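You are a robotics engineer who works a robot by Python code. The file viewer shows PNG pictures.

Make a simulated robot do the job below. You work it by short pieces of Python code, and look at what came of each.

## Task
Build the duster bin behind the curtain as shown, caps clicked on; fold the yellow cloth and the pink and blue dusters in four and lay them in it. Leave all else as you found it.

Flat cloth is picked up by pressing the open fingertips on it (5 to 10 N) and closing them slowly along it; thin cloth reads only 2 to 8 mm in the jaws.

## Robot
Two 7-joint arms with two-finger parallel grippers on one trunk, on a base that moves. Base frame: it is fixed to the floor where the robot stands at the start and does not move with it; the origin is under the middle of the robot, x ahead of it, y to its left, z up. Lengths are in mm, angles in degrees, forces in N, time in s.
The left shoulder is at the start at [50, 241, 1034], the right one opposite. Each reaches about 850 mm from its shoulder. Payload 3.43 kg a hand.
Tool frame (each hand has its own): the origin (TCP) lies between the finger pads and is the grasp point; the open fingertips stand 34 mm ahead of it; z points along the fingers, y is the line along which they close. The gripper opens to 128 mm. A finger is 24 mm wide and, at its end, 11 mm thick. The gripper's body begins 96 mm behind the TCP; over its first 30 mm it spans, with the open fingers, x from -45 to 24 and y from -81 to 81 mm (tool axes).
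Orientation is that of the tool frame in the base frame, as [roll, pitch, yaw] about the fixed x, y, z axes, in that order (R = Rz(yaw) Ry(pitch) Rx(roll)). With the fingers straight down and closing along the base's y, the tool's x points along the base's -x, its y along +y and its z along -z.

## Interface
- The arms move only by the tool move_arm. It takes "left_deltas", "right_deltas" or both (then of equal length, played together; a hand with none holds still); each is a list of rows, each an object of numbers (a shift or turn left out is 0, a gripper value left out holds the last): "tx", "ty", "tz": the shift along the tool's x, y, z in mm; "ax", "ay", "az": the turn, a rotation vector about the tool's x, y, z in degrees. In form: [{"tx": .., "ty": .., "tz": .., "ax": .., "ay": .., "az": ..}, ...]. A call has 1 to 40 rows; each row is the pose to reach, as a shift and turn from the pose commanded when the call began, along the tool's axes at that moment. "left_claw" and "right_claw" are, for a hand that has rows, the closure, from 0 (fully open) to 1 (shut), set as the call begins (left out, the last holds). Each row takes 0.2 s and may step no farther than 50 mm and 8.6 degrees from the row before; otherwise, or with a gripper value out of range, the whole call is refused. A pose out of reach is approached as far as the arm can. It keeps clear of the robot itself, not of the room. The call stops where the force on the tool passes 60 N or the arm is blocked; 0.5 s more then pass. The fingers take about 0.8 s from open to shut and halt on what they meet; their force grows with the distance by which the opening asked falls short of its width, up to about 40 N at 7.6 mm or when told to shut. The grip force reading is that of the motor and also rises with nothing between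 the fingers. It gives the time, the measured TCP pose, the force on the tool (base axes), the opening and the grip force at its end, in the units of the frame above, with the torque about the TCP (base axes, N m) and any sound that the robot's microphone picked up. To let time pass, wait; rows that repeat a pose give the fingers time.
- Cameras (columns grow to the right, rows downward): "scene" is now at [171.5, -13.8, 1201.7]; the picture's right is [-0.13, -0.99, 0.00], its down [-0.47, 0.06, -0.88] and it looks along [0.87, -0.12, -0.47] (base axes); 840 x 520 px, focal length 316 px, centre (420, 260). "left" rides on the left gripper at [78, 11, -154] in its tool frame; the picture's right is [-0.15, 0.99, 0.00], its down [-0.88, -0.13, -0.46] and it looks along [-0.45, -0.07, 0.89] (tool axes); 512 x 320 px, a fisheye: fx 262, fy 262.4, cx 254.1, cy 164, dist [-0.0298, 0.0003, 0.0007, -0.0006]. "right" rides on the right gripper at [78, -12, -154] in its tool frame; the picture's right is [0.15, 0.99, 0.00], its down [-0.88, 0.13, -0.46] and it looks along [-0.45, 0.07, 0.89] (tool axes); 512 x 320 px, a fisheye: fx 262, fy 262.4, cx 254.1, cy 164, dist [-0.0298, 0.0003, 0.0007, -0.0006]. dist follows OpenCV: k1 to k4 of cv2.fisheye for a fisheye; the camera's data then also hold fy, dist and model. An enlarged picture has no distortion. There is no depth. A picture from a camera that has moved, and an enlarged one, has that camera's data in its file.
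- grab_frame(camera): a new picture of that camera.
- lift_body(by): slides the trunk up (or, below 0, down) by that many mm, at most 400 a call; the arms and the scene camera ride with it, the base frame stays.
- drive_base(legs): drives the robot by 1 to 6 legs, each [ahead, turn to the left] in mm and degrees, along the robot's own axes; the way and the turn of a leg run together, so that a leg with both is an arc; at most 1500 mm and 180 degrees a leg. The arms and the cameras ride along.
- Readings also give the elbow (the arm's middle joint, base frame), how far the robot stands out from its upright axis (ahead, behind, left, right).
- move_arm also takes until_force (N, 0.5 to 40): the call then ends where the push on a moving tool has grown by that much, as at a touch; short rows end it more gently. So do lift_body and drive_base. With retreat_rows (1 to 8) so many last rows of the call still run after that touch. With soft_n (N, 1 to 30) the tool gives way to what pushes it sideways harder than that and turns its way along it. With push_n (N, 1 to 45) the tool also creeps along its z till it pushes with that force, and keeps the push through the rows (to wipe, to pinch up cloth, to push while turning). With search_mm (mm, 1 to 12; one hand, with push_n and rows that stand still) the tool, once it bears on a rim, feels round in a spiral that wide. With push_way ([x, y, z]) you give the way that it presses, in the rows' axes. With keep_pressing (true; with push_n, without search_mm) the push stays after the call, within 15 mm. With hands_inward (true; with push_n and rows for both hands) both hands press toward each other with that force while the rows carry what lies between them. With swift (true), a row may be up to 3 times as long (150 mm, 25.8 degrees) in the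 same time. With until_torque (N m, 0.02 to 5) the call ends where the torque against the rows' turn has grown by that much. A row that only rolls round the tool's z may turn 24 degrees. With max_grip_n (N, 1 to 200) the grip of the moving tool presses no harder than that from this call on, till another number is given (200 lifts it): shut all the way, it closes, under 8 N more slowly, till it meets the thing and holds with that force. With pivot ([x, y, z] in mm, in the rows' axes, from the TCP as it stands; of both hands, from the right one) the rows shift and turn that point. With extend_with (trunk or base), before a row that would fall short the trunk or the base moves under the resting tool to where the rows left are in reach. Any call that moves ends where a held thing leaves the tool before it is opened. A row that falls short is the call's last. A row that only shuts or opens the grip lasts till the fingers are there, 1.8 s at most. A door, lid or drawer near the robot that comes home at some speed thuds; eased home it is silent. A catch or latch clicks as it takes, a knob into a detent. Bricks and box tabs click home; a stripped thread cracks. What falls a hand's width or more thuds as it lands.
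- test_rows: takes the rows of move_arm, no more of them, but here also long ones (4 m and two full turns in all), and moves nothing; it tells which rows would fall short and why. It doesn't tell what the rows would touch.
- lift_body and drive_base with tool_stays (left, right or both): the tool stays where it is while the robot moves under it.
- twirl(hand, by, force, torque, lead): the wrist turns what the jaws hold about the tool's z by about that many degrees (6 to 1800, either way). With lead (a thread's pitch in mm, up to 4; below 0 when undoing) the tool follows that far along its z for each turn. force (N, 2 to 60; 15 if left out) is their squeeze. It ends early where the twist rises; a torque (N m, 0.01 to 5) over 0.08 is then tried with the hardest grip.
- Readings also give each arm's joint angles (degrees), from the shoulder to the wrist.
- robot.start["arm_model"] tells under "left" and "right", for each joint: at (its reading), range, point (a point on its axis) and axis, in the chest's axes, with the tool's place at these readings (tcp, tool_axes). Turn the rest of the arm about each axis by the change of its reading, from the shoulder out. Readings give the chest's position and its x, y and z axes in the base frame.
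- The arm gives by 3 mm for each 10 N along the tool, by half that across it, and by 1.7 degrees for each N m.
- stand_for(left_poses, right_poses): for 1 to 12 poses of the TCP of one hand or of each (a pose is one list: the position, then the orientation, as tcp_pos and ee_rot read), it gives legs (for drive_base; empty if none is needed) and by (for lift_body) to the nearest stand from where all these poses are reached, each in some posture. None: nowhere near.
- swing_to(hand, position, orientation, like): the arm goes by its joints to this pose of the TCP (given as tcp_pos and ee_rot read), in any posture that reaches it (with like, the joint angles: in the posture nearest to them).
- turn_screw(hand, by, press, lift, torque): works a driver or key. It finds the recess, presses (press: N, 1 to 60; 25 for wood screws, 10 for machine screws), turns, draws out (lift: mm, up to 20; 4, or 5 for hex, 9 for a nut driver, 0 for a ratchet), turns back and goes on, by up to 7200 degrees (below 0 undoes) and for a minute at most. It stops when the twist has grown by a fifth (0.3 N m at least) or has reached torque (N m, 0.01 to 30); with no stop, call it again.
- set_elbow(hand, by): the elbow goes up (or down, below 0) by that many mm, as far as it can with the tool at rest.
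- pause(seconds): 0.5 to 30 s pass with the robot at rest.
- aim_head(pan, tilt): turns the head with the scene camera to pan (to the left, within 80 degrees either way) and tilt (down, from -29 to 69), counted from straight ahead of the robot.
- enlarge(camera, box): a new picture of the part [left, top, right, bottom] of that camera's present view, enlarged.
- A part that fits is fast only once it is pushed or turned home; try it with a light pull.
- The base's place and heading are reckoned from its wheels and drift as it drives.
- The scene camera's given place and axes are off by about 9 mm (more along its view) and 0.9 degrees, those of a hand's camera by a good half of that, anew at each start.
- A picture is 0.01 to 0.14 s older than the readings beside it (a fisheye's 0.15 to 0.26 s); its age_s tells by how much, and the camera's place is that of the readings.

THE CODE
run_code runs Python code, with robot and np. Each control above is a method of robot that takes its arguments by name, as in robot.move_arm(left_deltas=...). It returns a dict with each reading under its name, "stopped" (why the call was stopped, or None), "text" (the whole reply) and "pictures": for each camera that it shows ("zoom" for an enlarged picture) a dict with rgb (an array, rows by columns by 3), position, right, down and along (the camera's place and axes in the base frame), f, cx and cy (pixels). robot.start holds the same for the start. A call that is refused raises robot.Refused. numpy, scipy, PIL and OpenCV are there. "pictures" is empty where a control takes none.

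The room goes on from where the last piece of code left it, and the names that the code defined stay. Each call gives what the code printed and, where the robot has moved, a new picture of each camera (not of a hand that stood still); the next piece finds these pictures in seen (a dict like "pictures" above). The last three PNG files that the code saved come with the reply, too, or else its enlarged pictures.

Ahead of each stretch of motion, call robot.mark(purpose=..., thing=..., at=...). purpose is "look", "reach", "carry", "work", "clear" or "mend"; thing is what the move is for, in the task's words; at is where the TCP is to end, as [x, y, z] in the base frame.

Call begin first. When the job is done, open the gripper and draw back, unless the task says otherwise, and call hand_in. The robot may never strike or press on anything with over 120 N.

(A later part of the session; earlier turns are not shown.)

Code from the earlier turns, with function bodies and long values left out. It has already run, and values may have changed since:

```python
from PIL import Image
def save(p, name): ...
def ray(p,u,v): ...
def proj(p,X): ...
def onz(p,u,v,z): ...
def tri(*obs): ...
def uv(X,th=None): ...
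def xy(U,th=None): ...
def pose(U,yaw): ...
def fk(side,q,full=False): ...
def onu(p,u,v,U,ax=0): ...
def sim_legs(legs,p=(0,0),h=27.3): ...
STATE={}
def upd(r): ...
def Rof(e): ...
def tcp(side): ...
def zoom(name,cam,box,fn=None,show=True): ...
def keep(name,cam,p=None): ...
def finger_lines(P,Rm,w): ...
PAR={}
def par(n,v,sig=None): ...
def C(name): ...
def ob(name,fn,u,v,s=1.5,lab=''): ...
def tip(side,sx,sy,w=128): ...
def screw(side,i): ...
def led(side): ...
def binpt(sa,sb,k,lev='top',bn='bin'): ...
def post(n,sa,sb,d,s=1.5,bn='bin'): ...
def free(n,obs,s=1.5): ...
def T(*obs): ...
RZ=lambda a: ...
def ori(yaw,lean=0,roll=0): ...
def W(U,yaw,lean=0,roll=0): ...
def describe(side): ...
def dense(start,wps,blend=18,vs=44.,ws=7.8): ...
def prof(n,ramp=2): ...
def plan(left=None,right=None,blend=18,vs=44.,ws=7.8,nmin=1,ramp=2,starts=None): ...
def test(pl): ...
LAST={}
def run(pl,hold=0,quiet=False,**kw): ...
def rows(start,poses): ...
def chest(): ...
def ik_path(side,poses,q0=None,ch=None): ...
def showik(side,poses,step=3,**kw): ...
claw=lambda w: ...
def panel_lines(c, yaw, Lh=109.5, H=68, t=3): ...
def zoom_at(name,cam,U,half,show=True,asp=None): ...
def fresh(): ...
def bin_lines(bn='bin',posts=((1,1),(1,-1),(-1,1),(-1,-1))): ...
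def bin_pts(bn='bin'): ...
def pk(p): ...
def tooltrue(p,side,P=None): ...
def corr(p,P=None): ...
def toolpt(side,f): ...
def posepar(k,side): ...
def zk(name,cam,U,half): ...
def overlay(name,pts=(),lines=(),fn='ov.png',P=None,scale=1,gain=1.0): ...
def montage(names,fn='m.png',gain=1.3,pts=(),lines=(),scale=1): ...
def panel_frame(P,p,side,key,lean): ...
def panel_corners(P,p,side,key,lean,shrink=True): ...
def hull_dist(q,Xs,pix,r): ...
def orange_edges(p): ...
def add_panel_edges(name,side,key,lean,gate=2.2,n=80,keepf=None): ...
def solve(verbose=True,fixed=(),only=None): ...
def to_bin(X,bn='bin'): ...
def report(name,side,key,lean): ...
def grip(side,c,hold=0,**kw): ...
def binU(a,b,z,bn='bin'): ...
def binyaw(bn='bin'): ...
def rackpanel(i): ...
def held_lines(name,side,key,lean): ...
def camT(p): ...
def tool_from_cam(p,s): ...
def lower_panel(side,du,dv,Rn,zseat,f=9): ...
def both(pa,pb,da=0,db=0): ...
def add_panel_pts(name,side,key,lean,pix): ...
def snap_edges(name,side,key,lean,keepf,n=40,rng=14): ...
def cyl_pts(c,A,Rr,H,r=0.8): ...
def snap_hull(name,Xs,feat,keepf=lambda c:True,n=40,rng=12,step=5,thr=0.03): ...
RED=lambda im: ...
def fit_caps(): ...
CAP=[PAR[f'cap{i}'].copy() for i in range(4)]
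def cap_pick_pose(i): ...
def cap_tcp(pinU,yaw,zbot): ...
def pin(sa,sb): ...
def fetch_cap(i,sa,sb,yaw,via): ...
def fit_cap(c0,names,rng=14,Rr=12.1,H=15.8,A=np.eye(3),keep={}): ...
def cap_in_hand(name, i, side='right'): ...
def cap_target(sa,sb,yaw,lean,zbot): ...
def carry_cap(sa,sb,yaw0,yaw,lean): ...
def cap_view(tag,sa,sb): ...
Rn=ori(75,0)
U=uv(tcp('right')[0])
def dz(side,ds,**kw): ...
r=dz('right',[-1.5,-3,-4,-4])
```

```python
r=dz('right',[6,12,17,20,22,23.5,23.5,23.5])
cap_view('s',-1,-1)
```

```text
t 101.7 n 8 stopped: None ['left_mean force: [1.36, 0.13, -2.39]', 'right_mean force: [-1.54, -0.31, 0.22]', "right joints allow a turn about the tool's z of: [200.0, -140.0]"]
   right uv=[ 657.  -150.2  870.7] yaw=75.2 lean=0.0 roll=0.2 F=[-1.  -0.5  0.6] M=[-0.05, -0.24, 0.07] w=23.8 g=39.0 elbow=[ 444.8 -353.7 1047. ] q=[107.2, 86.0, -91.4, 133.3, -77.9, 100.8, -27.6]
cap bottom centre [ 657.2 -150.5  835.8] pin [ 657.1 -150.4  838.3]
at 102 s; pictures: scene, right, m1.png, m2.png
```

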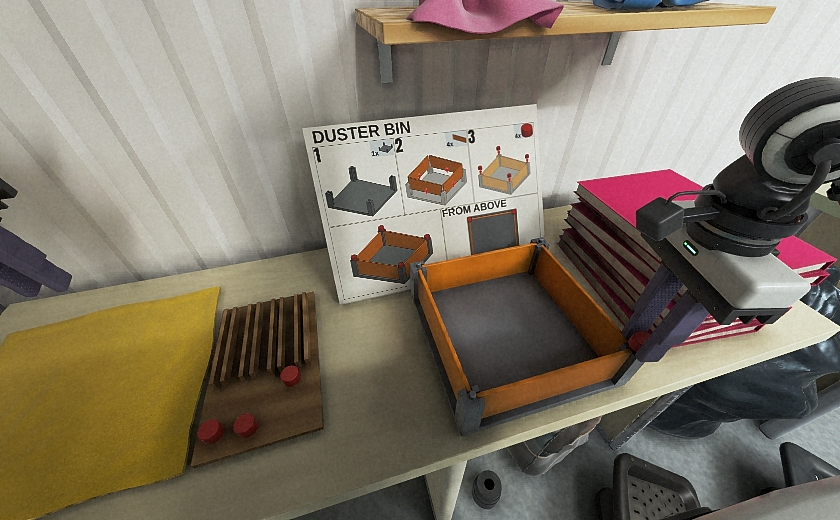

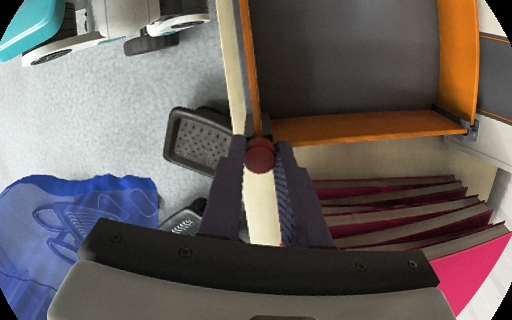

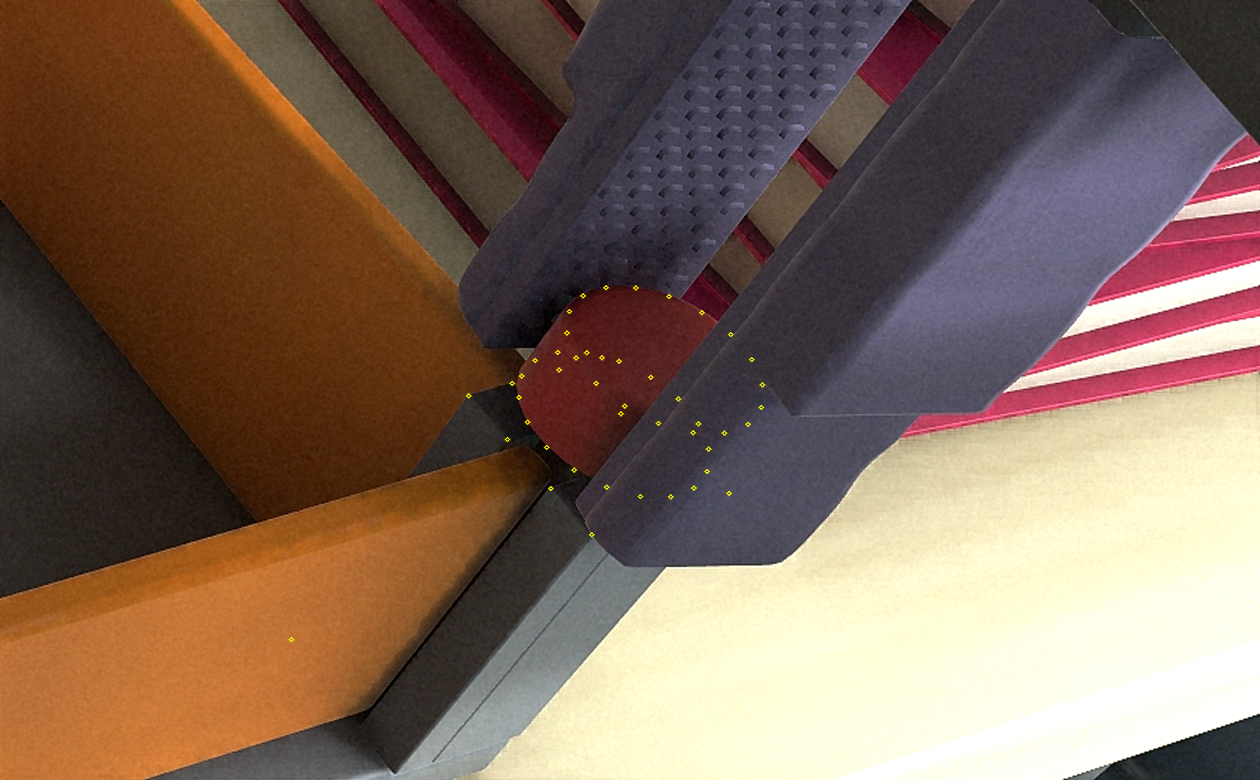

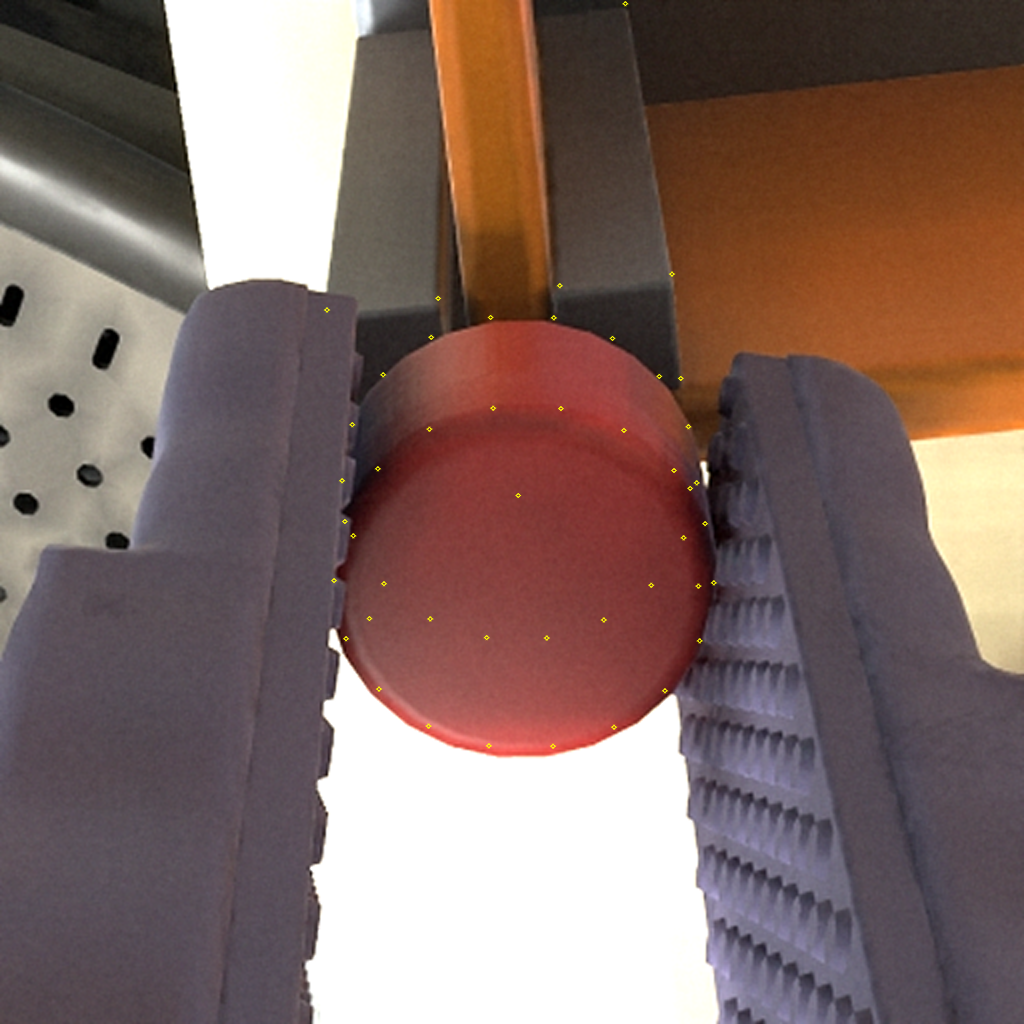

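```python
robot.mark(purpose='mend', thing='grip the cap higher and press it home', at=list(xy([657,-150.2,870])))
r=dz('right',[-1.5,-3,-3.8],quiet=True)
grip('right',claw(30),quiet=True)
r=dz('right',[3,5],quiet=True)
grip('right',1.0,max_grip_n=7); grip('right',1.0,max_grip_n=40)
r=dz('right',[-2,-4,-6,-8,-10,-12],until_force=30)
```

```text
t 104.9 n 1 stopped: None ['left_mean force: [1.35, 0.14, -2.37]', 'right_mean force: [-0.88, -0.92, 0.52]', "right joints allow a turn about the tool's z of: [200.0, -140.0]"]
   right uv=[ 656.8 -150.8  871.6] yaw=75.2 lean=-0.1 roll=0.2 F=[-0.2 -1.3  0.5] M=[0.22, -0.16, 0.01] w=24.8 g=7.6 elbow=[ 444.8 -353.7 1047. ] q=[107.1, 86.0, -91.1, 133.2, -77.9, 100.9, -27.7]
t 105.7 n 1 stopped: None ['left_mean force: [1.32, 0.17, -2.36]', 'right_mean force: [-0.81, -0.94, 0.52]', "right joints allow a turn about the tool's z of: [200.0, -140.0]"]
   right uv=[ 656.9 -150.7  871.6] yaw=75.2 lean=-0.1 roll=0.2 F=[-0.3 -1.2  0.6] M=[0.19, -0.17, 0.02] w=23.8 g=39.4 elbow=[ 444.8 -353.7 1047. ] q=[107.1, 86.0, -91.1, 133.2, -77.9, 100.9, -27.7]
t 107.2 n 6 stopped: None ["right joints allow a turn about the tool's z of: [200.0, -140.0]"]
   right uv=[ 657.1 -150.2  870.1] yaw=75.1 lean=-0.1 roll=-0.1 F=[-3.7 -3.  25.1] M=[0.17, -0.07, 0.1] w=23.8 g=39.6 elbow=[ 444.  -354.1 1047. ] q=[106.5, 86.1, -91.0, 133.4, -78.5, 100.5, -27.7]
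at 107 s; pictures: scene
```

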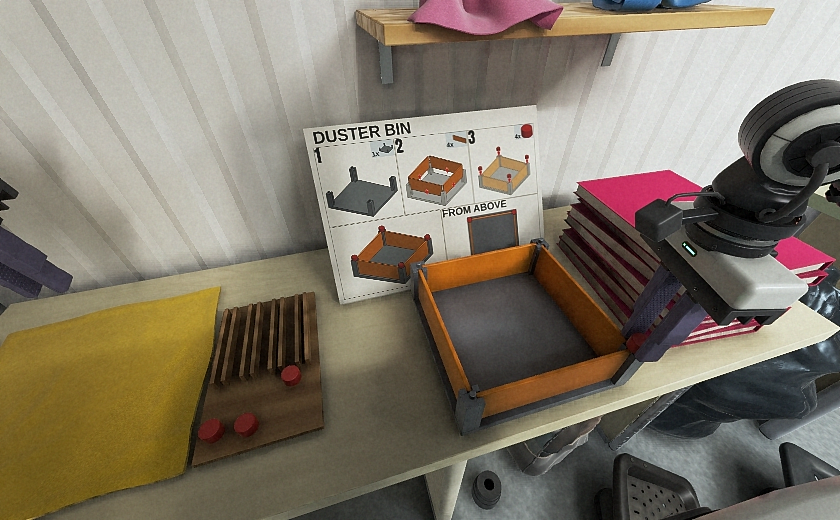

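```python
print([l for l in LAST['r']['text'].split('\n') if 'sound' in l.lower() or 'click' in l.lower() or 'heard' in l.lower()])
r=dz('right',[-2,-4,-6,-8,-9,-9])
cap_view('t',-1,-1)
```

```text
[]
t 108.5 n 6 stopped: None ["right joints allow a turn about the tool's z of: [200.0, -140.0]"]
   right uv=[ 657.1 -150.   865.9] yaw=75.2 lean=-0.0 roll=-0.1 F=[-3.2 -0.6 39.4] M=[0.07, 0.25, 0.17] w=23.8 g=39.2 elbow=[ 443.1 -354.6 1046. ] q=[105.7, 86.4, -91.3, 133.4, -79.1, 99.7, -28.1]
cap bottom centre [ 657.5 -150.4  831. ] pin [ 657.1 -150.4  838.3]
at 109 s; pictures: scene, right, m1.png, m2.png
```

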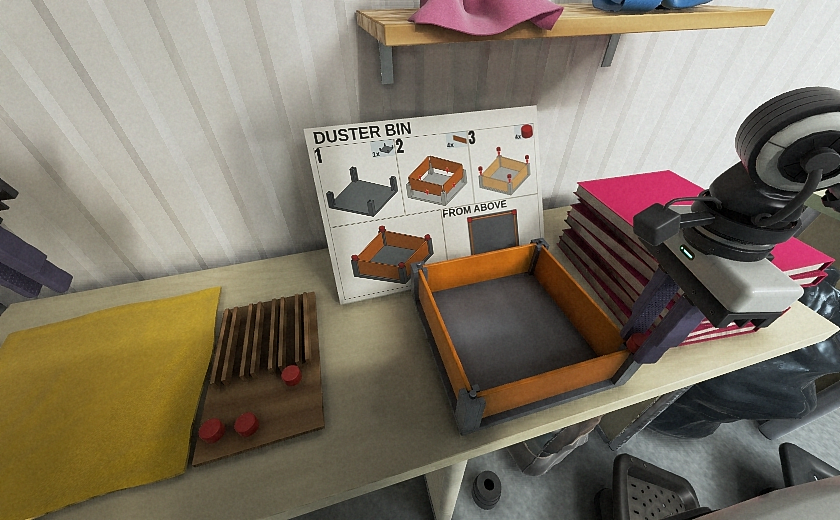

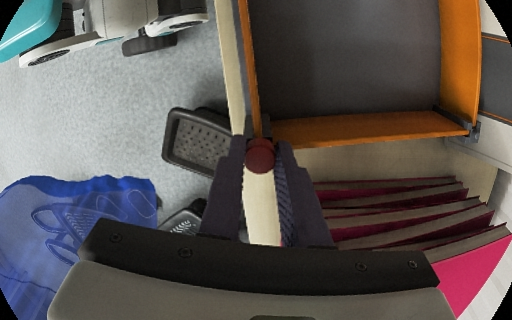

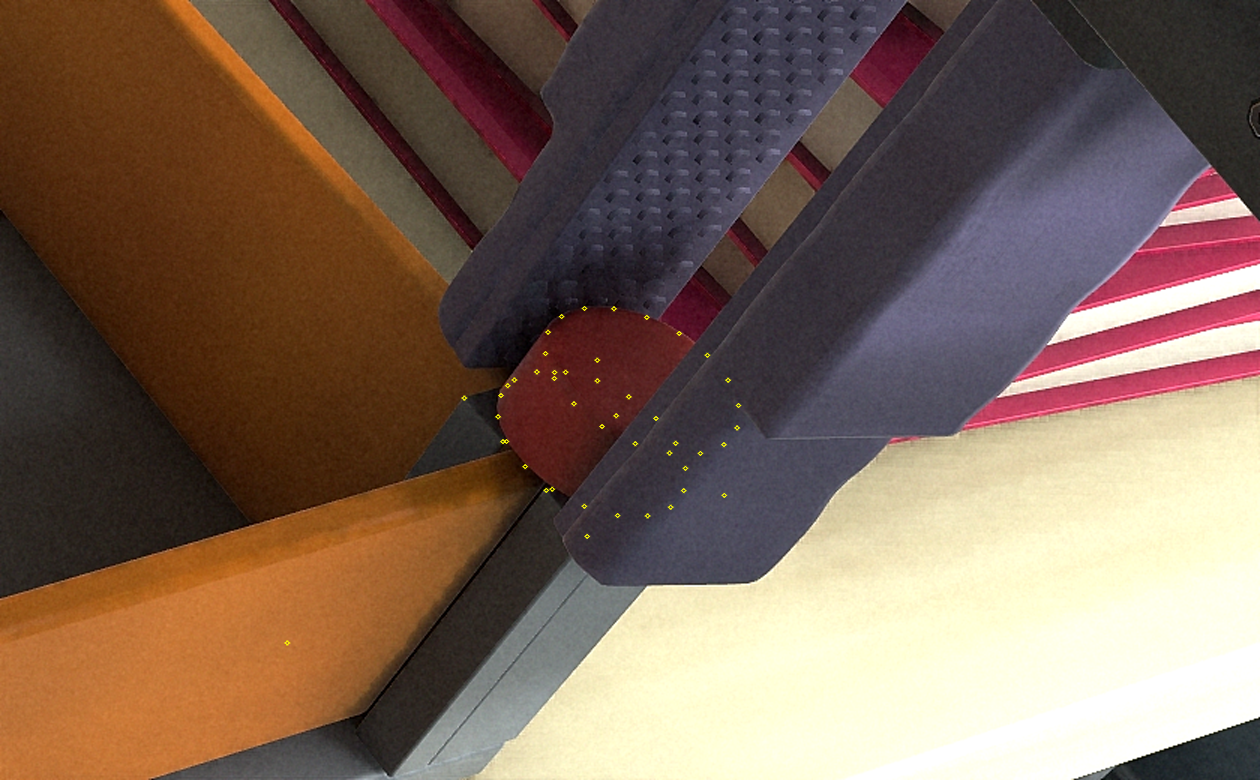

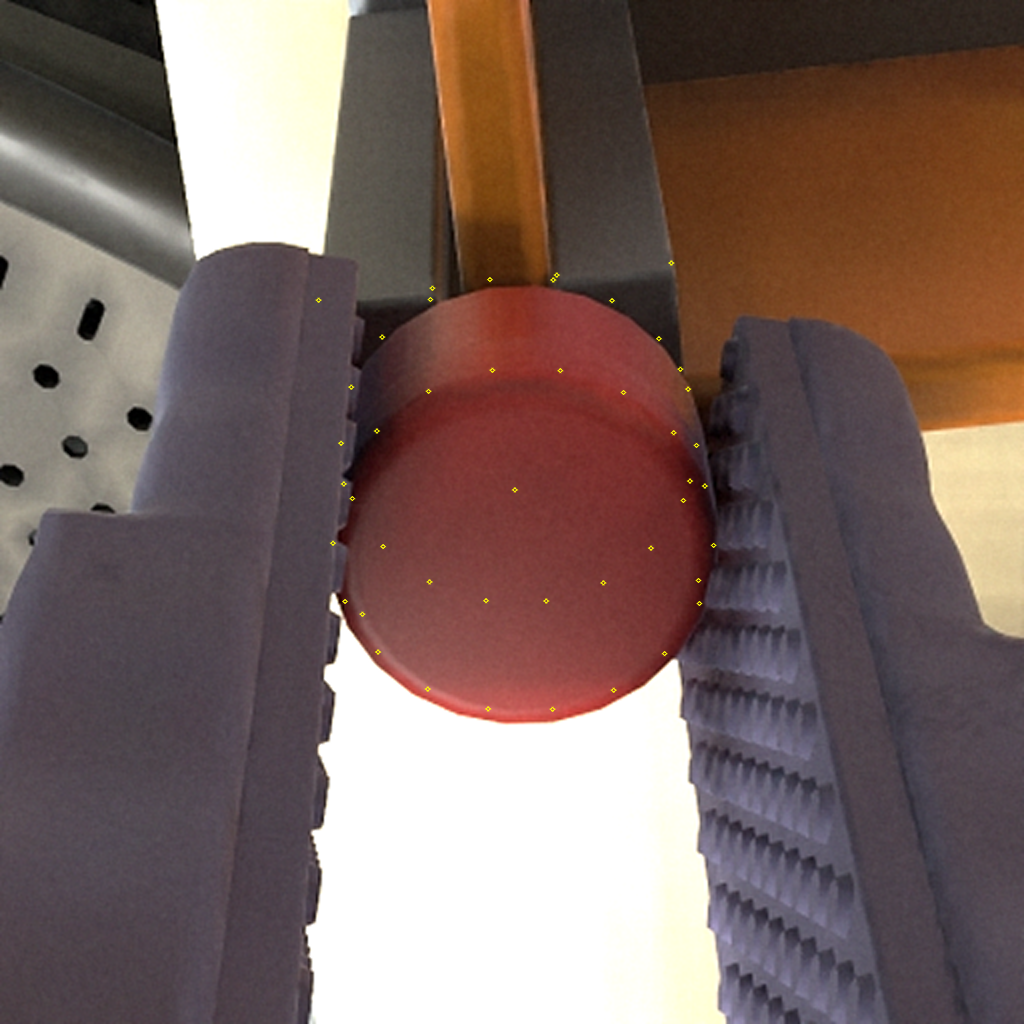

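```python
r=dz('right',[8,14],quiet=True); print(describe('right'))
grip('right',claw(31),quiet=True)
U=uv(tcp('right')[0])
r=run({'right':[(xy([656.8,-150.3,z]),Rn) for z in [876,886,888]]},quiet=True)
grip('right',claw(3),max_grip_n=20)
robot.mark(purpose='work', thing='press the front right cap home', at=list(xy([657,-150.2,880])))
r=dz('right',[-2,-4,-6,-8,-10,-12],until_force=8)
zc=uv(tcp('right')[0])[2]; print('touch',zc)
r=dz('right',[-3,-6,-9,-12,-15,-17,-17])
```

```text
right uv=[ 657.3 -150.3  866.2] yaw=75.1 lean=-0.1 roll=0.2 F=[0.7 0.2 4. ] M=[-0.06, 0.06, 0.16] w=23.8 g=39.3 elbow=[ 444.  -354.1 1046. ] q=[105.7, 86.1, -90.8, 133.5, -78.7, 100.2, -27.6]
t 112.7 n 1 stopped: None ['left_mean force: [0.93, 1.95, -2.06]', 'right_mean force: [-0.08, -0.28, -0.01]', "right joints allow a turn about the tool's z of: [200.0, -140.0]"]
   right uv=[ 656.5 -150.7  887.6] yaw=74.7 lean=0.2 roll=0.1 F=[-0.3 -0.4  1.3] M=[0.03, -0.25, 0.07] w=5.6 g=0.0 elbow=[ 446.2 -354.1 1049. ] q=[107.6, 85.6, -88.0, 132.4, -75.3, 103.2, -26.9]
t 114.2 n 6 stopped: stopped in row 5 (right hand): the force on the tool changed by as much as was asked; the commanded pose now lies on the row's line, as far along as the tool got ["right joints allow a turn about the tool's z of: [200.0, -140.0]", 'heard: snap', "stopped in row 5 (right hand): the force on the tool changed by as much as was asked; the commanded pose now lies on the row's line, as far along as the tool got"]
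   right uv=[ 656.7 -150.4  883.4] yaw=74.7 lean=0.2 roll=0.1 F=[-1.3  0.3  1.7] M=[-0.25, -0.52, 0.13] w=2.3 g=0.5 elbow=[ 446.2 -354.1 1049. ] q=[106.8, 85.7, -88.1, 132.7, -76.0, 102.6, -27.0]
touch 883.4
t 115.7 n 7 stopped: None ["right joints allow a turn about the tool's z of: [200.0, -140.0]"]
   right uv=[ 656.4 -150.2  883.1] yaw=74.7 lean=0.2 roll=-0.6 F=[-3.6 -1.  43.5] M=[-0.12, -0.01, 0.12] w=2.3 g=0.2 elbow=[ 444.  -354.1 1048. ] q=[106.1, 86.1, -87.8, 132.9, -76.8, 102.1, -27.3]
at 116 s; pictures: scene, right
```

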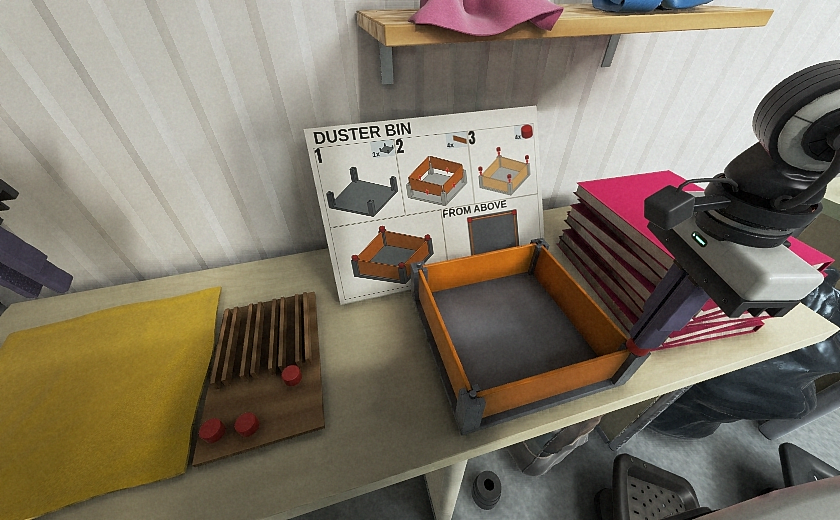

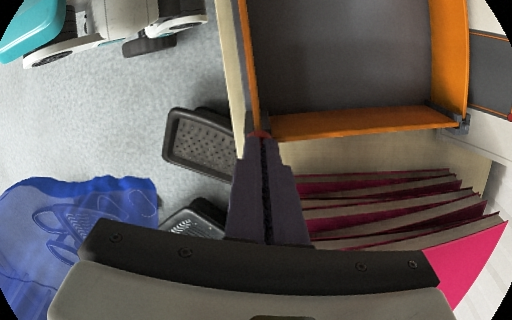

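```python
robot.mark(purpose='work', thing='check the front right cap with a light pull', at=list(xy([657,-150.3,872])))
r=dz('right',[10,20,22],quiet=True)
r=run({'right':[(xy([656.8,-150.4,z]),ori(75,0)) for z in [888,888,887,880,872,869]]},right_claw=claw(33),quiet=True); print(describe('right'))
grip('right',1.0,max_grip_n=7)
cap_view('u',-1,-1); a_=overlay('u_s',fn=None,gain=1.5,pts=bin_pts())
r=dz('right',[1.5,3,4,4])
cap_view('v',-1,-1); b_=overlay('v_s',fn=None,gain=1.5,pts=bin_pts())
Image.fromarray(np.hstack([a_[100:520,200:620],b_[100:520,200:620]])).resize((1680,840),Image.LANCZOS).save('m1.png')
```

```text
right uv=[ 656.4 -150.6  868.4] yaw=75.2 lean=0.2 roll=-0.0 F=[-0.3 -0.1  1.3] M=[-0.02, -0.1, 0.19] w=33.3 g=0.0 elbow=[ 441.7 -354.2 1045. ] q=[103.8, 86.5, -88.3, 133.7, -78.5, 100.4, -27.8]
t 119.2 n 1 stopped: None ['left_mean force: [0.71, 0.33, -1.29]', 'right_mean force: [-0.34, -0.28, 1.31]', "right joints allow a turn about the tool's z of: [200.0, -140.0]"]
   right uv=[ 656.6 -150.5  868.7] yaw=75.2 lean=-0.1 roll=0.0 F=[-0.3 -0.4  1.2] M=[0.02, -0.04, 0.06] w=24.8 g=5.2 elbow=[ 444.  -354.1 1046. ] q=[103.8, 86.3, -88.2, 133.7, -78.5, 100.6, -27.5]
cap bottom centre [ 656.9 -150.9  833.8] pin [ 657.1 -150.4  838.3]
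t 120.1 n 4 stopped: None ["right joints allow a turn about the tool's z of: [200.0, -140.0]"]
   right uv=[ 656.5 -150.7  870.8] yaw=75.1 lean=-0.1 roll=0.0 F=[ 0.2 -0.6 -3.3] M=[0.1, -0.06, -0.09] w=24.8 g=5.5 elbow=[ 444.  -354.1 1046. ] q=[104.0, 86.2, -87.9, 133.6, -78.1, 101.0, -27.4]
cap bottom centre [ 656.8 -151.1  835.9] pin [ 657.1 -150.4  838.3]
at 120 s; pictures: scene, right, m2.png, m1.png
```

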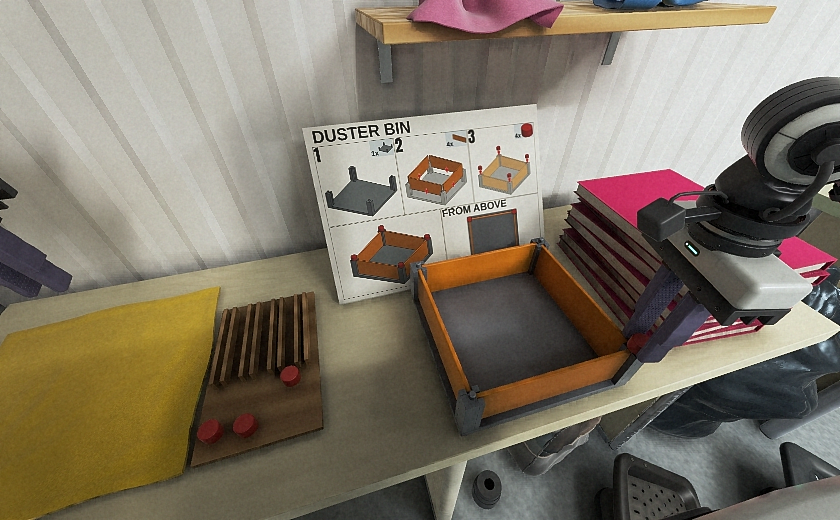

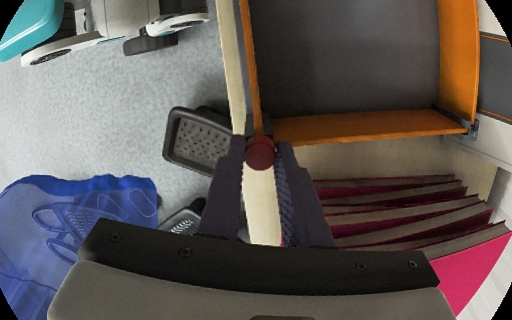

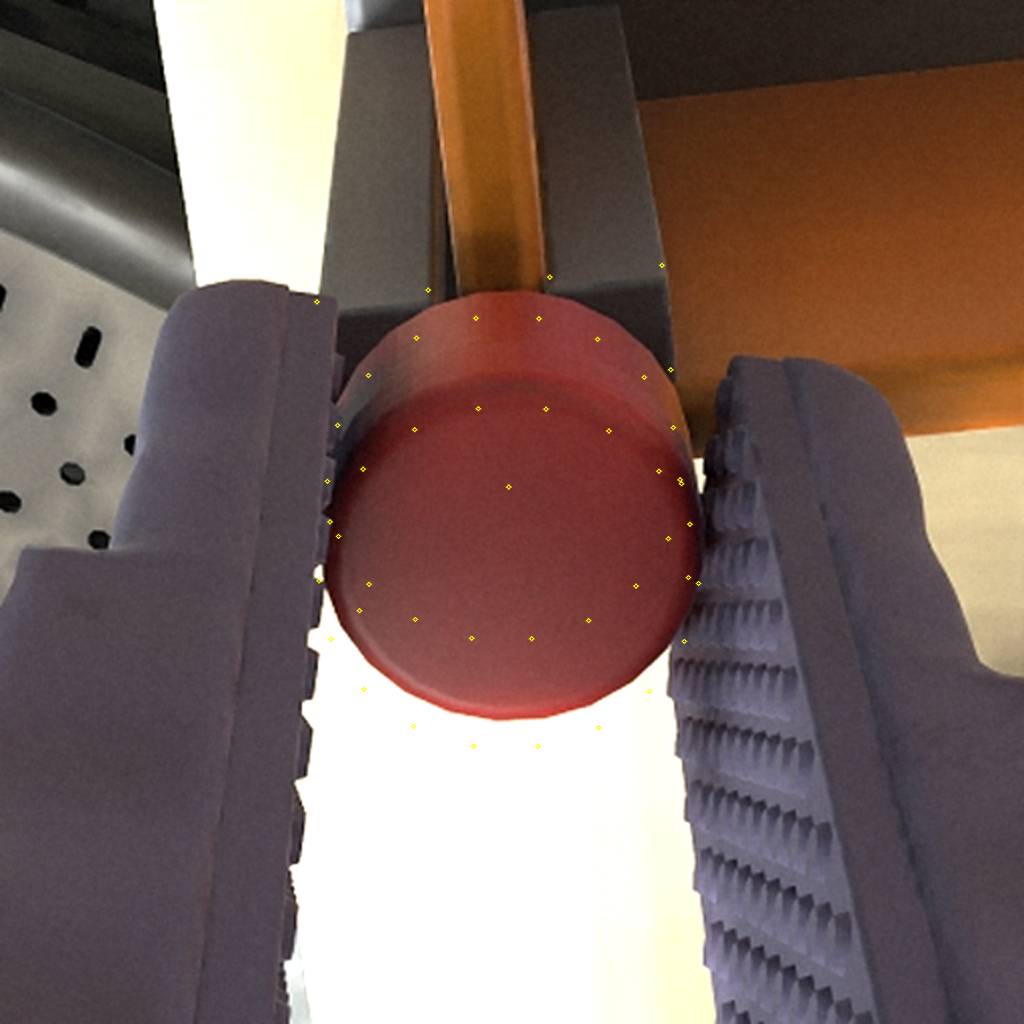

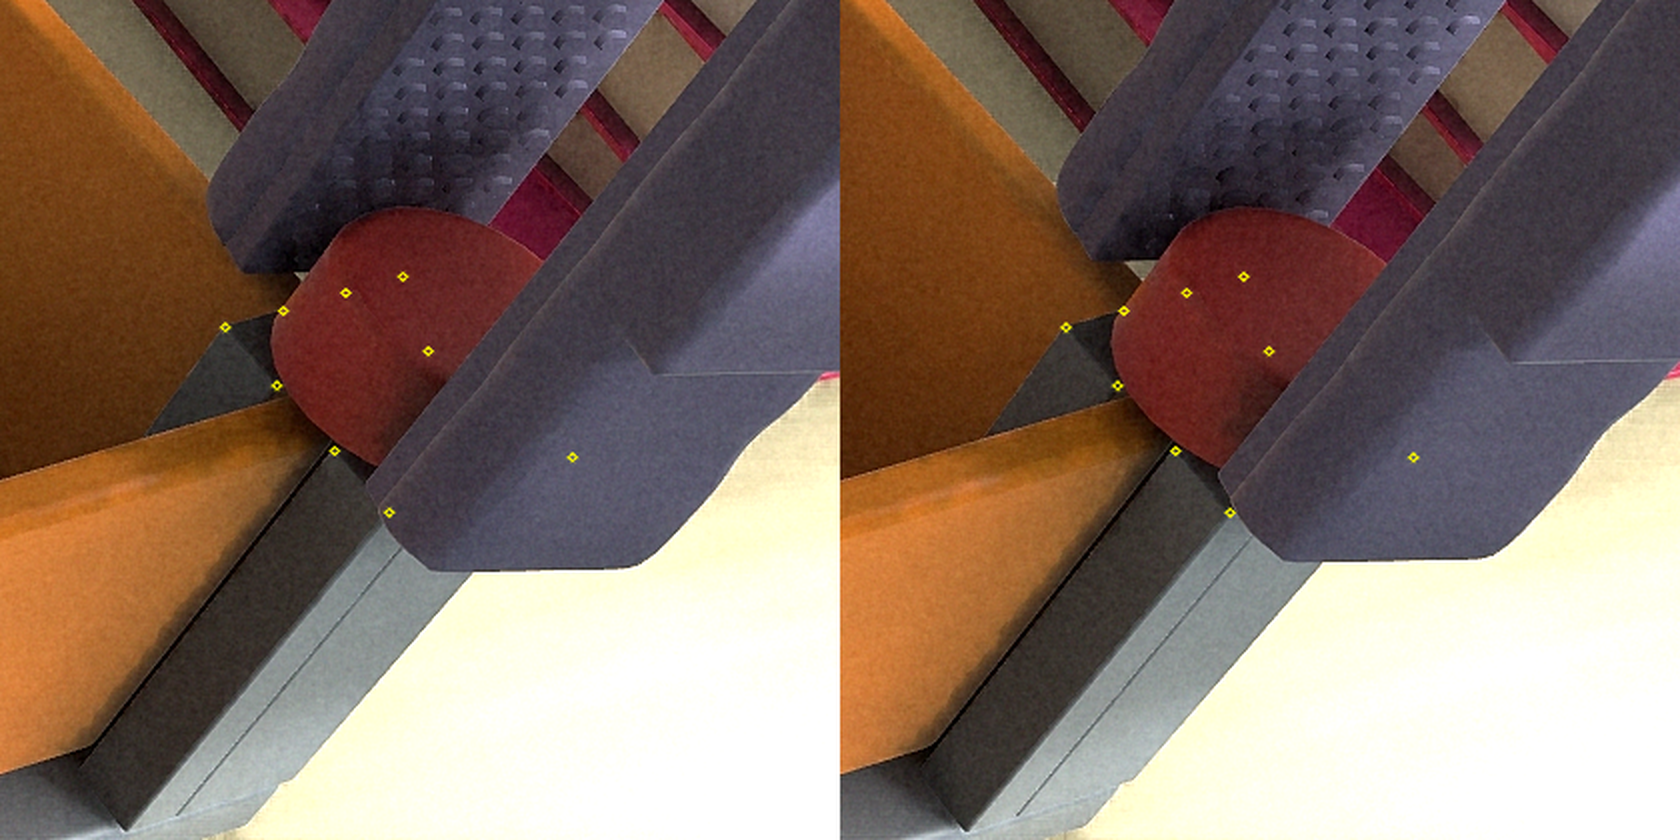

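```python
def pick_cap(i,yaw,lean,via,ahead=0.,zc=759.5,tag='w'):
    # zc: height of the lowest fingertip corner; ahead: cap axis ahead of the middle of the tips' lower edge
    cl,sl=np.cos(np.radians(lean)),np.sin(np.radians(lean)); d=34*sl+ahead
    U=uv(CAP[i])*[1,1,0]+[-d*np.cos(np.radians(yaw)),-d*np.sin(np.radians(yaw)),zc+34*cl+12*sl]+np.array([-0.2,0.1,0])
    pl=plan(right=via+[W(U+[0,0,75],yaw,lean),W(U+[0,0,24],yaw,lean)],blend=12)
    t=robot.test_rows(right_deltas=rows(tcp('right'),pl['right']+[W(U,yaw,lean)]))
    if 'every row' not in t['text']: print(t['text']); return False
    robot.mark(purpose='reach', thing='cap', at=list(xy(U)))
    r=run(pl,right_claw=claw(37))
    if r['stopped']: return False
    r=run(plan(right=[W(U,yaw,lean)],vs=14),until_force=7)
    if r['stopped']: return False
    grip('right',1.0,hold=1,max_grip_n=7)
    fresh(); zk(tag+'_r1','right',uv(CAP[i]),35)
    if not 22<STATE['right_gripper_width']<27: return False
    cap_in_hand(tag+'_r1',i); return True
robot.mark(purpose='clear', thing='front right cap', at=list(xy([657,-150,905])))
grip('right',claw(37),quiet=True)
if pick_cap(2,90,0,[W([657,-148,915],75,0),W([700,150,915],85,0)]):
    r=carry_cap(-1,1,90,90,0); cap_view('x',-1,1)
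```

```text
t 124.7 n 16 stopped: None ["right joints allow a turn about the tool's z of: [120.0, -170.0]"]
   right uv=[728.6 354.8 818.5] yaw=89.9 lean=-0.1 roll=0.2 F=[-0.5 -0.1  3.2] M=[-0.06, -0.02, 0.01] w=36.6 g=0.1 elbow=[ 700.   57. 1077.] q=[98.4, -16.4, -95.2, 73.5, -79.9, 85.2, -1.7]
t 126.2 n 4 stopped: None ["right joints allow a turn about the tool's z of: [120.0, -170.0]"]
   right uv=[728.1 355.2 794.5] yaw=89.9 lean=0.0 roll=0.1 F=[-0.2 -0.   1.2] M=[-0.0, -0.17, 0.12] w=36.6 g=0.1 elbow=[ 700.9   57.5 1065. ] q=[96.1, -16.6, -97.4, 73.7, -81.6, 82.9, -1.3]
t 128.1 n 2 stopped: None ['left_mean force: [0.56, 0.02, -1.47]', 'right_mean force: [-0.39, -0.43, 0.98]', "right joints allow a turn about the tool's z of: [120.0, -170.0]"]
   right uv=[728.3 355.3 794.2] yaw=90.0 lean=0.0 roll=0.0 F=[-0.2 -0.9  0.9] M=[0.09, -0.09, 0.16] w=24.4 g=8.1 elbow=[ 700.9   57.5 1065. ] q=[96.1, -16.7, -97.4, 73.7, -81.7, 82.9, -1.3]
cap top in tool [-0.88, -0.51, 21.62] 0.82
t 130.7 n 11 stopped: None ["right joints allow a turn about the tool's z of: [210.0, -180.0]"]
   right uv=[656.7  80.4 879.3] yaw=90.0 lean=0.1 roll=-0.3 F=[-0.  -0.1  2.1] M=[-0.01, -0.15, 0.25] w=24.4 g=8.4 elbow=[ 658.1 -220.1 1101. ] q=[104.5, 37.0, -86.3, 131.4, -73.4, 91.5, 4.1]
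cap bottom centre [657.1  79.4 842.2] pin [656.7  80.  838.3]
at 131 s; pictures: scene, right, m1.png, m2.png
```

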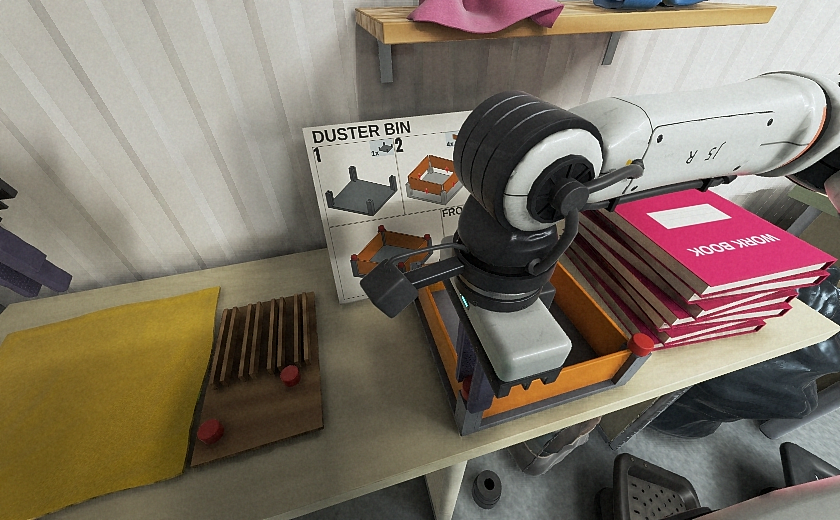

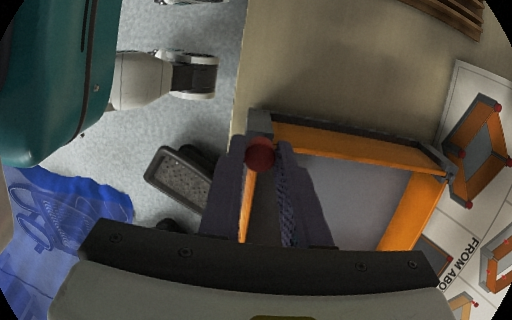

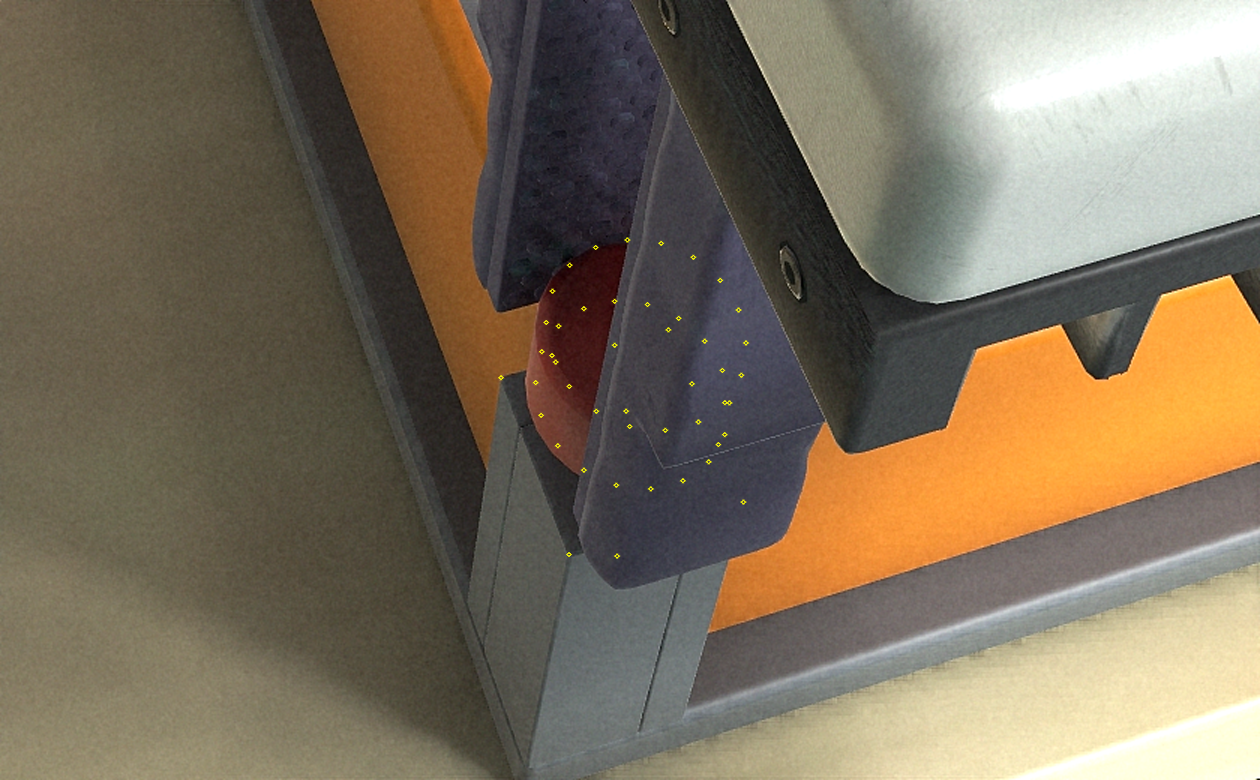

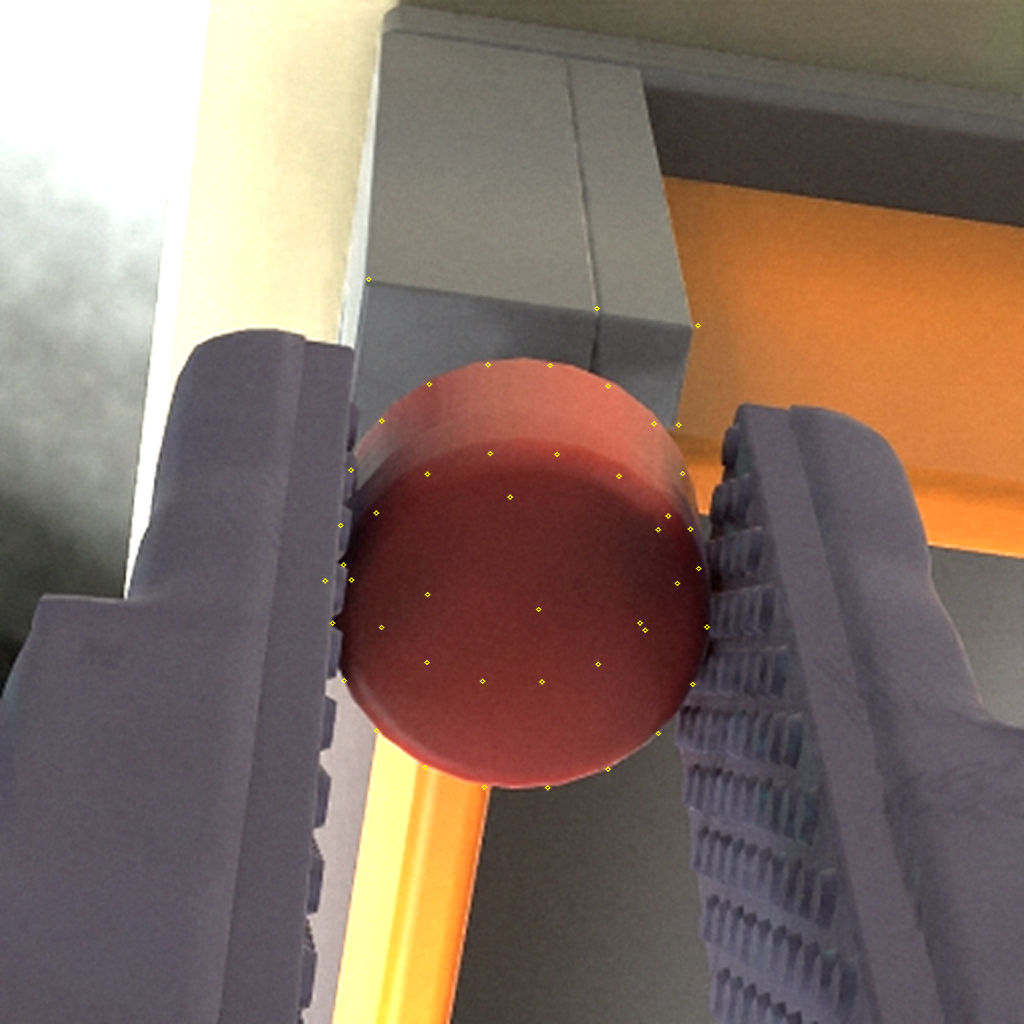

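```python
def seat_cap(du,dv,yaw,lean,name):
    U=uv(tcp('right')[0]); Rn=ori(yaw,lean); loc,A=LAST['caploc']
    zb=(tcp('right')[0]+PAR['off_right']+tcp('right')[1]@(loc+A@[0,0,-15.8]))[2]; D=zb-831.6
    robot.mark(purpose='work', thing=f'set the {name} cap on its pin', at=list(xy(U+[du,dv,-D])))
    r=run({'right':[(xy(U+[du,dv,-d]),Rn) for d in [1,2.5,4,5.5,7,8.5,D-0.5,D+1]]},until_force=6)
    d=U[2]-uv(tcp('right')[0])[2]; print('went',round(d,1),'of',round(D,1))
    return d>D-2.0
def press_cap(sa,sb,yaw,lean,name):
    U=uv(tcp('right')[0]); Rn=ori(yaw,lean); pU=pin(sa,sb)
    grip('right',claw(32),quiet=True)
    cl,sl=np.cos(np.radians(lean)),np.sin(np.radians(lean)); d=(34*sl-12*cl) if lean>1 else 0
    top=np.array([pU[0]-d*np.cos(np.radians(yaw)),pU[1]-d*np.sin(np.radians(yaw)),849.4+34*cl+12*sl])+[-0.2,0.1,0]
    robot.mark(purpose='work', thing=f'press the {name} cap home', at=list(xy(top)))
    run({'right':[(xy([U[0],U[1],U[2]+9]),Rn),(xy([U[0],U[1],top[2]+3]),Rn),(xy(top+[0,0,5]),Rn)]},quiet=True)
    run({'right':[(xy(top+[0,0,5]),Rn)]*3},right_claw=claw(3),max_grip_n=20,quiet=True) if lean<=1 else run({'right':[(xy(top+[0,0,5]),Rn)]*3},right_claw=claw(3),max_grip_n=20,quiet=True)
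    r=dz('right',[-2,-4,-6,-8,-10,-12,-14],until_force=18)
    return 'snap' in r['text'] or 'click' in r['text']
if seat_cap(-0.8,0.1,90,0,'front left'):
    print('snapped',press_cap(-1,1,90,0,'front left'))
```

```text
t 132.9 n 8 stopped: stopped in row 8 (right hand): the force on the tool changed by as much as was asked; the commanded pose now lies on the row's line, as far along as the tool got ["right joints allow a turn about the tool's z of: [210.0, -180.0]", "stopped in row 8 (right hand): the force on the tool changed by as much as was asked; the commanded pose now lies on the row's line, as far along as the tool got"]
   right uv=[656.   80.4 869.5] yaw=90.0 lean=0.2 roll=0.2 F=[0.3 0.6 2.9] M=[-0.15, 0.03, 0.07] w=24.4 g=7.7 elbow=[ 658.5 -220.9 1095. ] q=[103.1, 37.2, -87.2, 131.8, -74.8, 90.8, 4.1]
went 9.8 of 10.6
t 137.8 n 7 stopped: stopped in row 7 (right hand): the force on the tool changed by as much as was asked; the commanded pose now lies on the row's line, as far along as the tool got ["right joints allow a turn about the tool's z of: [210.0, -180.0]", "stopped in row 7 (right hand): the force on the tool changed by as much as was asked; the commanded pose now lies on the row's line, as far along as the tool got"]
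   right uv=[657.5  80.2 883.3] yaw=90.5 lean=-0.3 roll=0.3 F=[ 0.9 -0.1  2.3] M=[-0.17, -0.02, 0.04] w=2.6 g=0.2 elbow=[ 659.4 -218.2 1101. ] q=[104.3, 36.7, -85.5, 130.5, -72.4, 92.6, 3.3]
snapped False
at 138 s; pictures: scene, right
```

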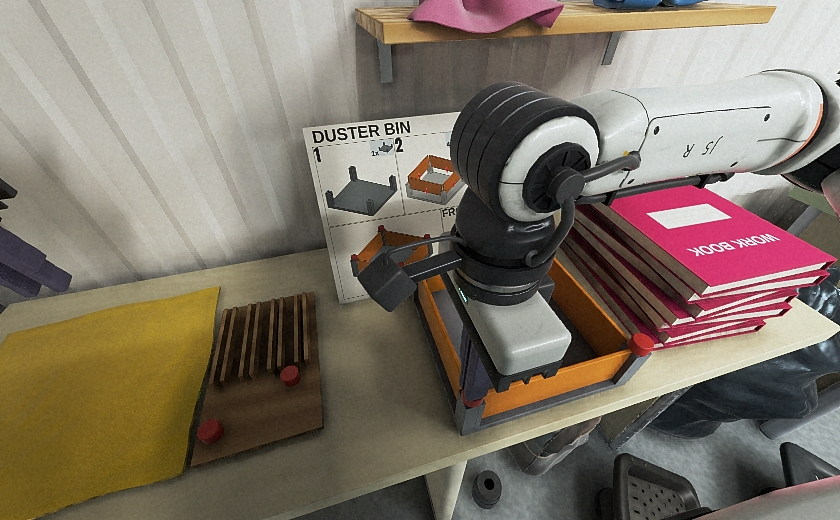

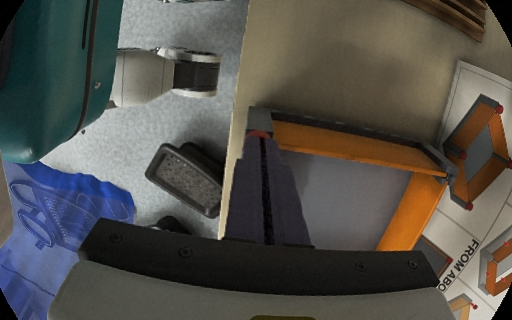

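```python
SOUNDS=[]
_upd=upd
def upd(r):
    for l in r['text'].split('\n'):
        if l.startswith('heard'): SOUNDS.append((r.get('t'),l)); print('  >>',r.get('t'),l)
    return _upd(r)
r=dz('right',[-3,-6,-9,-12,-12])
if not SOUNDS: r=dz('right',[-3,-6,-7,-7])
```

```text
>> 138.8 heard: snap
t 138.8 n 5 stopped: None ["right joints allow a turn about the tool's z of: [210.0, -180.0]", 'heard: snap']
   right uv=[657.6  80.3 882. ] yaw=90.4 lean=-0.3 roll=0.0 F=[-0.7 -4.6 31. ] M=[-0.2, 0.08, 0.18] w=2.6 g=0.2 elbow=[ 659.8 -219.1 1100. ] q=[103.9, 36.7, -85.6, 130.5, -73.1, 92.6, 3.4]
at 139 s; pictures: scene
```

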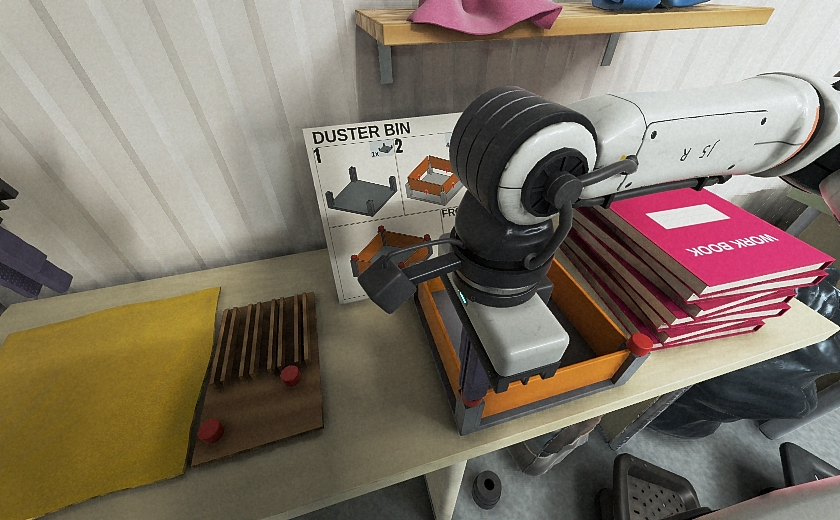

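```python
robot.mark(purpose='clear', thing='front left cap', at=list(xy([657,80,905])))
r=dz('right',[10,20],quiet=True)
if pick_cap(3,70,15,[W([690,220,910],80,8)],ahead=-3,zc=759.2,tag='y'):
    r=carry_cap(1,1,70,10,15); cap_view('z',1,1)
```

```text
t 142.1 n 11 stopped: None ["right joints allow a turn about the tool's z of: [150.0, -190.0]"]
   right uv=[732.7 391.7 819.7] yaw=69.9 lean=15.0 roll=-0.0 F=[-0.1 -0.4  1.7] M=[-0.1, -0.05, 0.15] w=37.6 g=0.0 elbow=[ 707.8   33.9 1070. ] q=[96.8, -12.1, -94.2, 82.4, -88.8, 71.6, 24.5]
t 143.6 n 4 stopped: None ["right joints allow a turn about the tool's z of: [140.0, -190.0]"]
   right uv=[730.8 391.1 794.7] yaw=69.8 lean=15.0 roll=-0.0 F=[ 0.4 -0.5  2.9] M=[-0.0, 0.11, 0.24] w=37.6 g=0.1 elbow=[ 709.1   35.7 1057. ] q=[94.6, -12.3, -96.6, 82.8, -90.9, 69.4, 25.4]
t 145.6 n 2 stopped: None ['left_mean force: [0.98, 0.66, -1.05]', 'right_mean force: [0.1, -0.74, 2.92]', "right joints allow a turn about the tool's z of: [140.0, -190.0]"]
   right uv=[730.7 391.2 794.7] yaw=69.8 lean=15.0 roll=-0.0 F=[ 0.6 -0.8  3. ] M=[0.05, 0.14, 0.26] w=24.4 g=8.2 elbow=[ 709.1   35.7 1057. ] q=[94.6, -12.3, -96.6, 82.8, -90.9, 69.4, 25.4]
cap top in tool [-0.13, -0.69, 22.86] 1.02
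t 148.6 n 13 stopped: None ["right joints allow a turn about the tool's z of: [110.0, -220.0]"]
   right uv=[881.3  78.6 881.4] yaw=10.1 lean=15.3 roll=-0.1 F=[-1.  -2.1  2.1] M=[0.19, -0.21, 0.14] w=24.4 g=7.7 elbow=[ 673.1 -195.1 1104. ] q=[105.0, 31.5, -96.2, 97.6, -89.7, 81.3, 55.4]
cap bottom centre [887.8  80.1 843.8] pin [887.2  80.3 838.3]
at 149 s; pictures: scene, right, m1.png, m2.png
```

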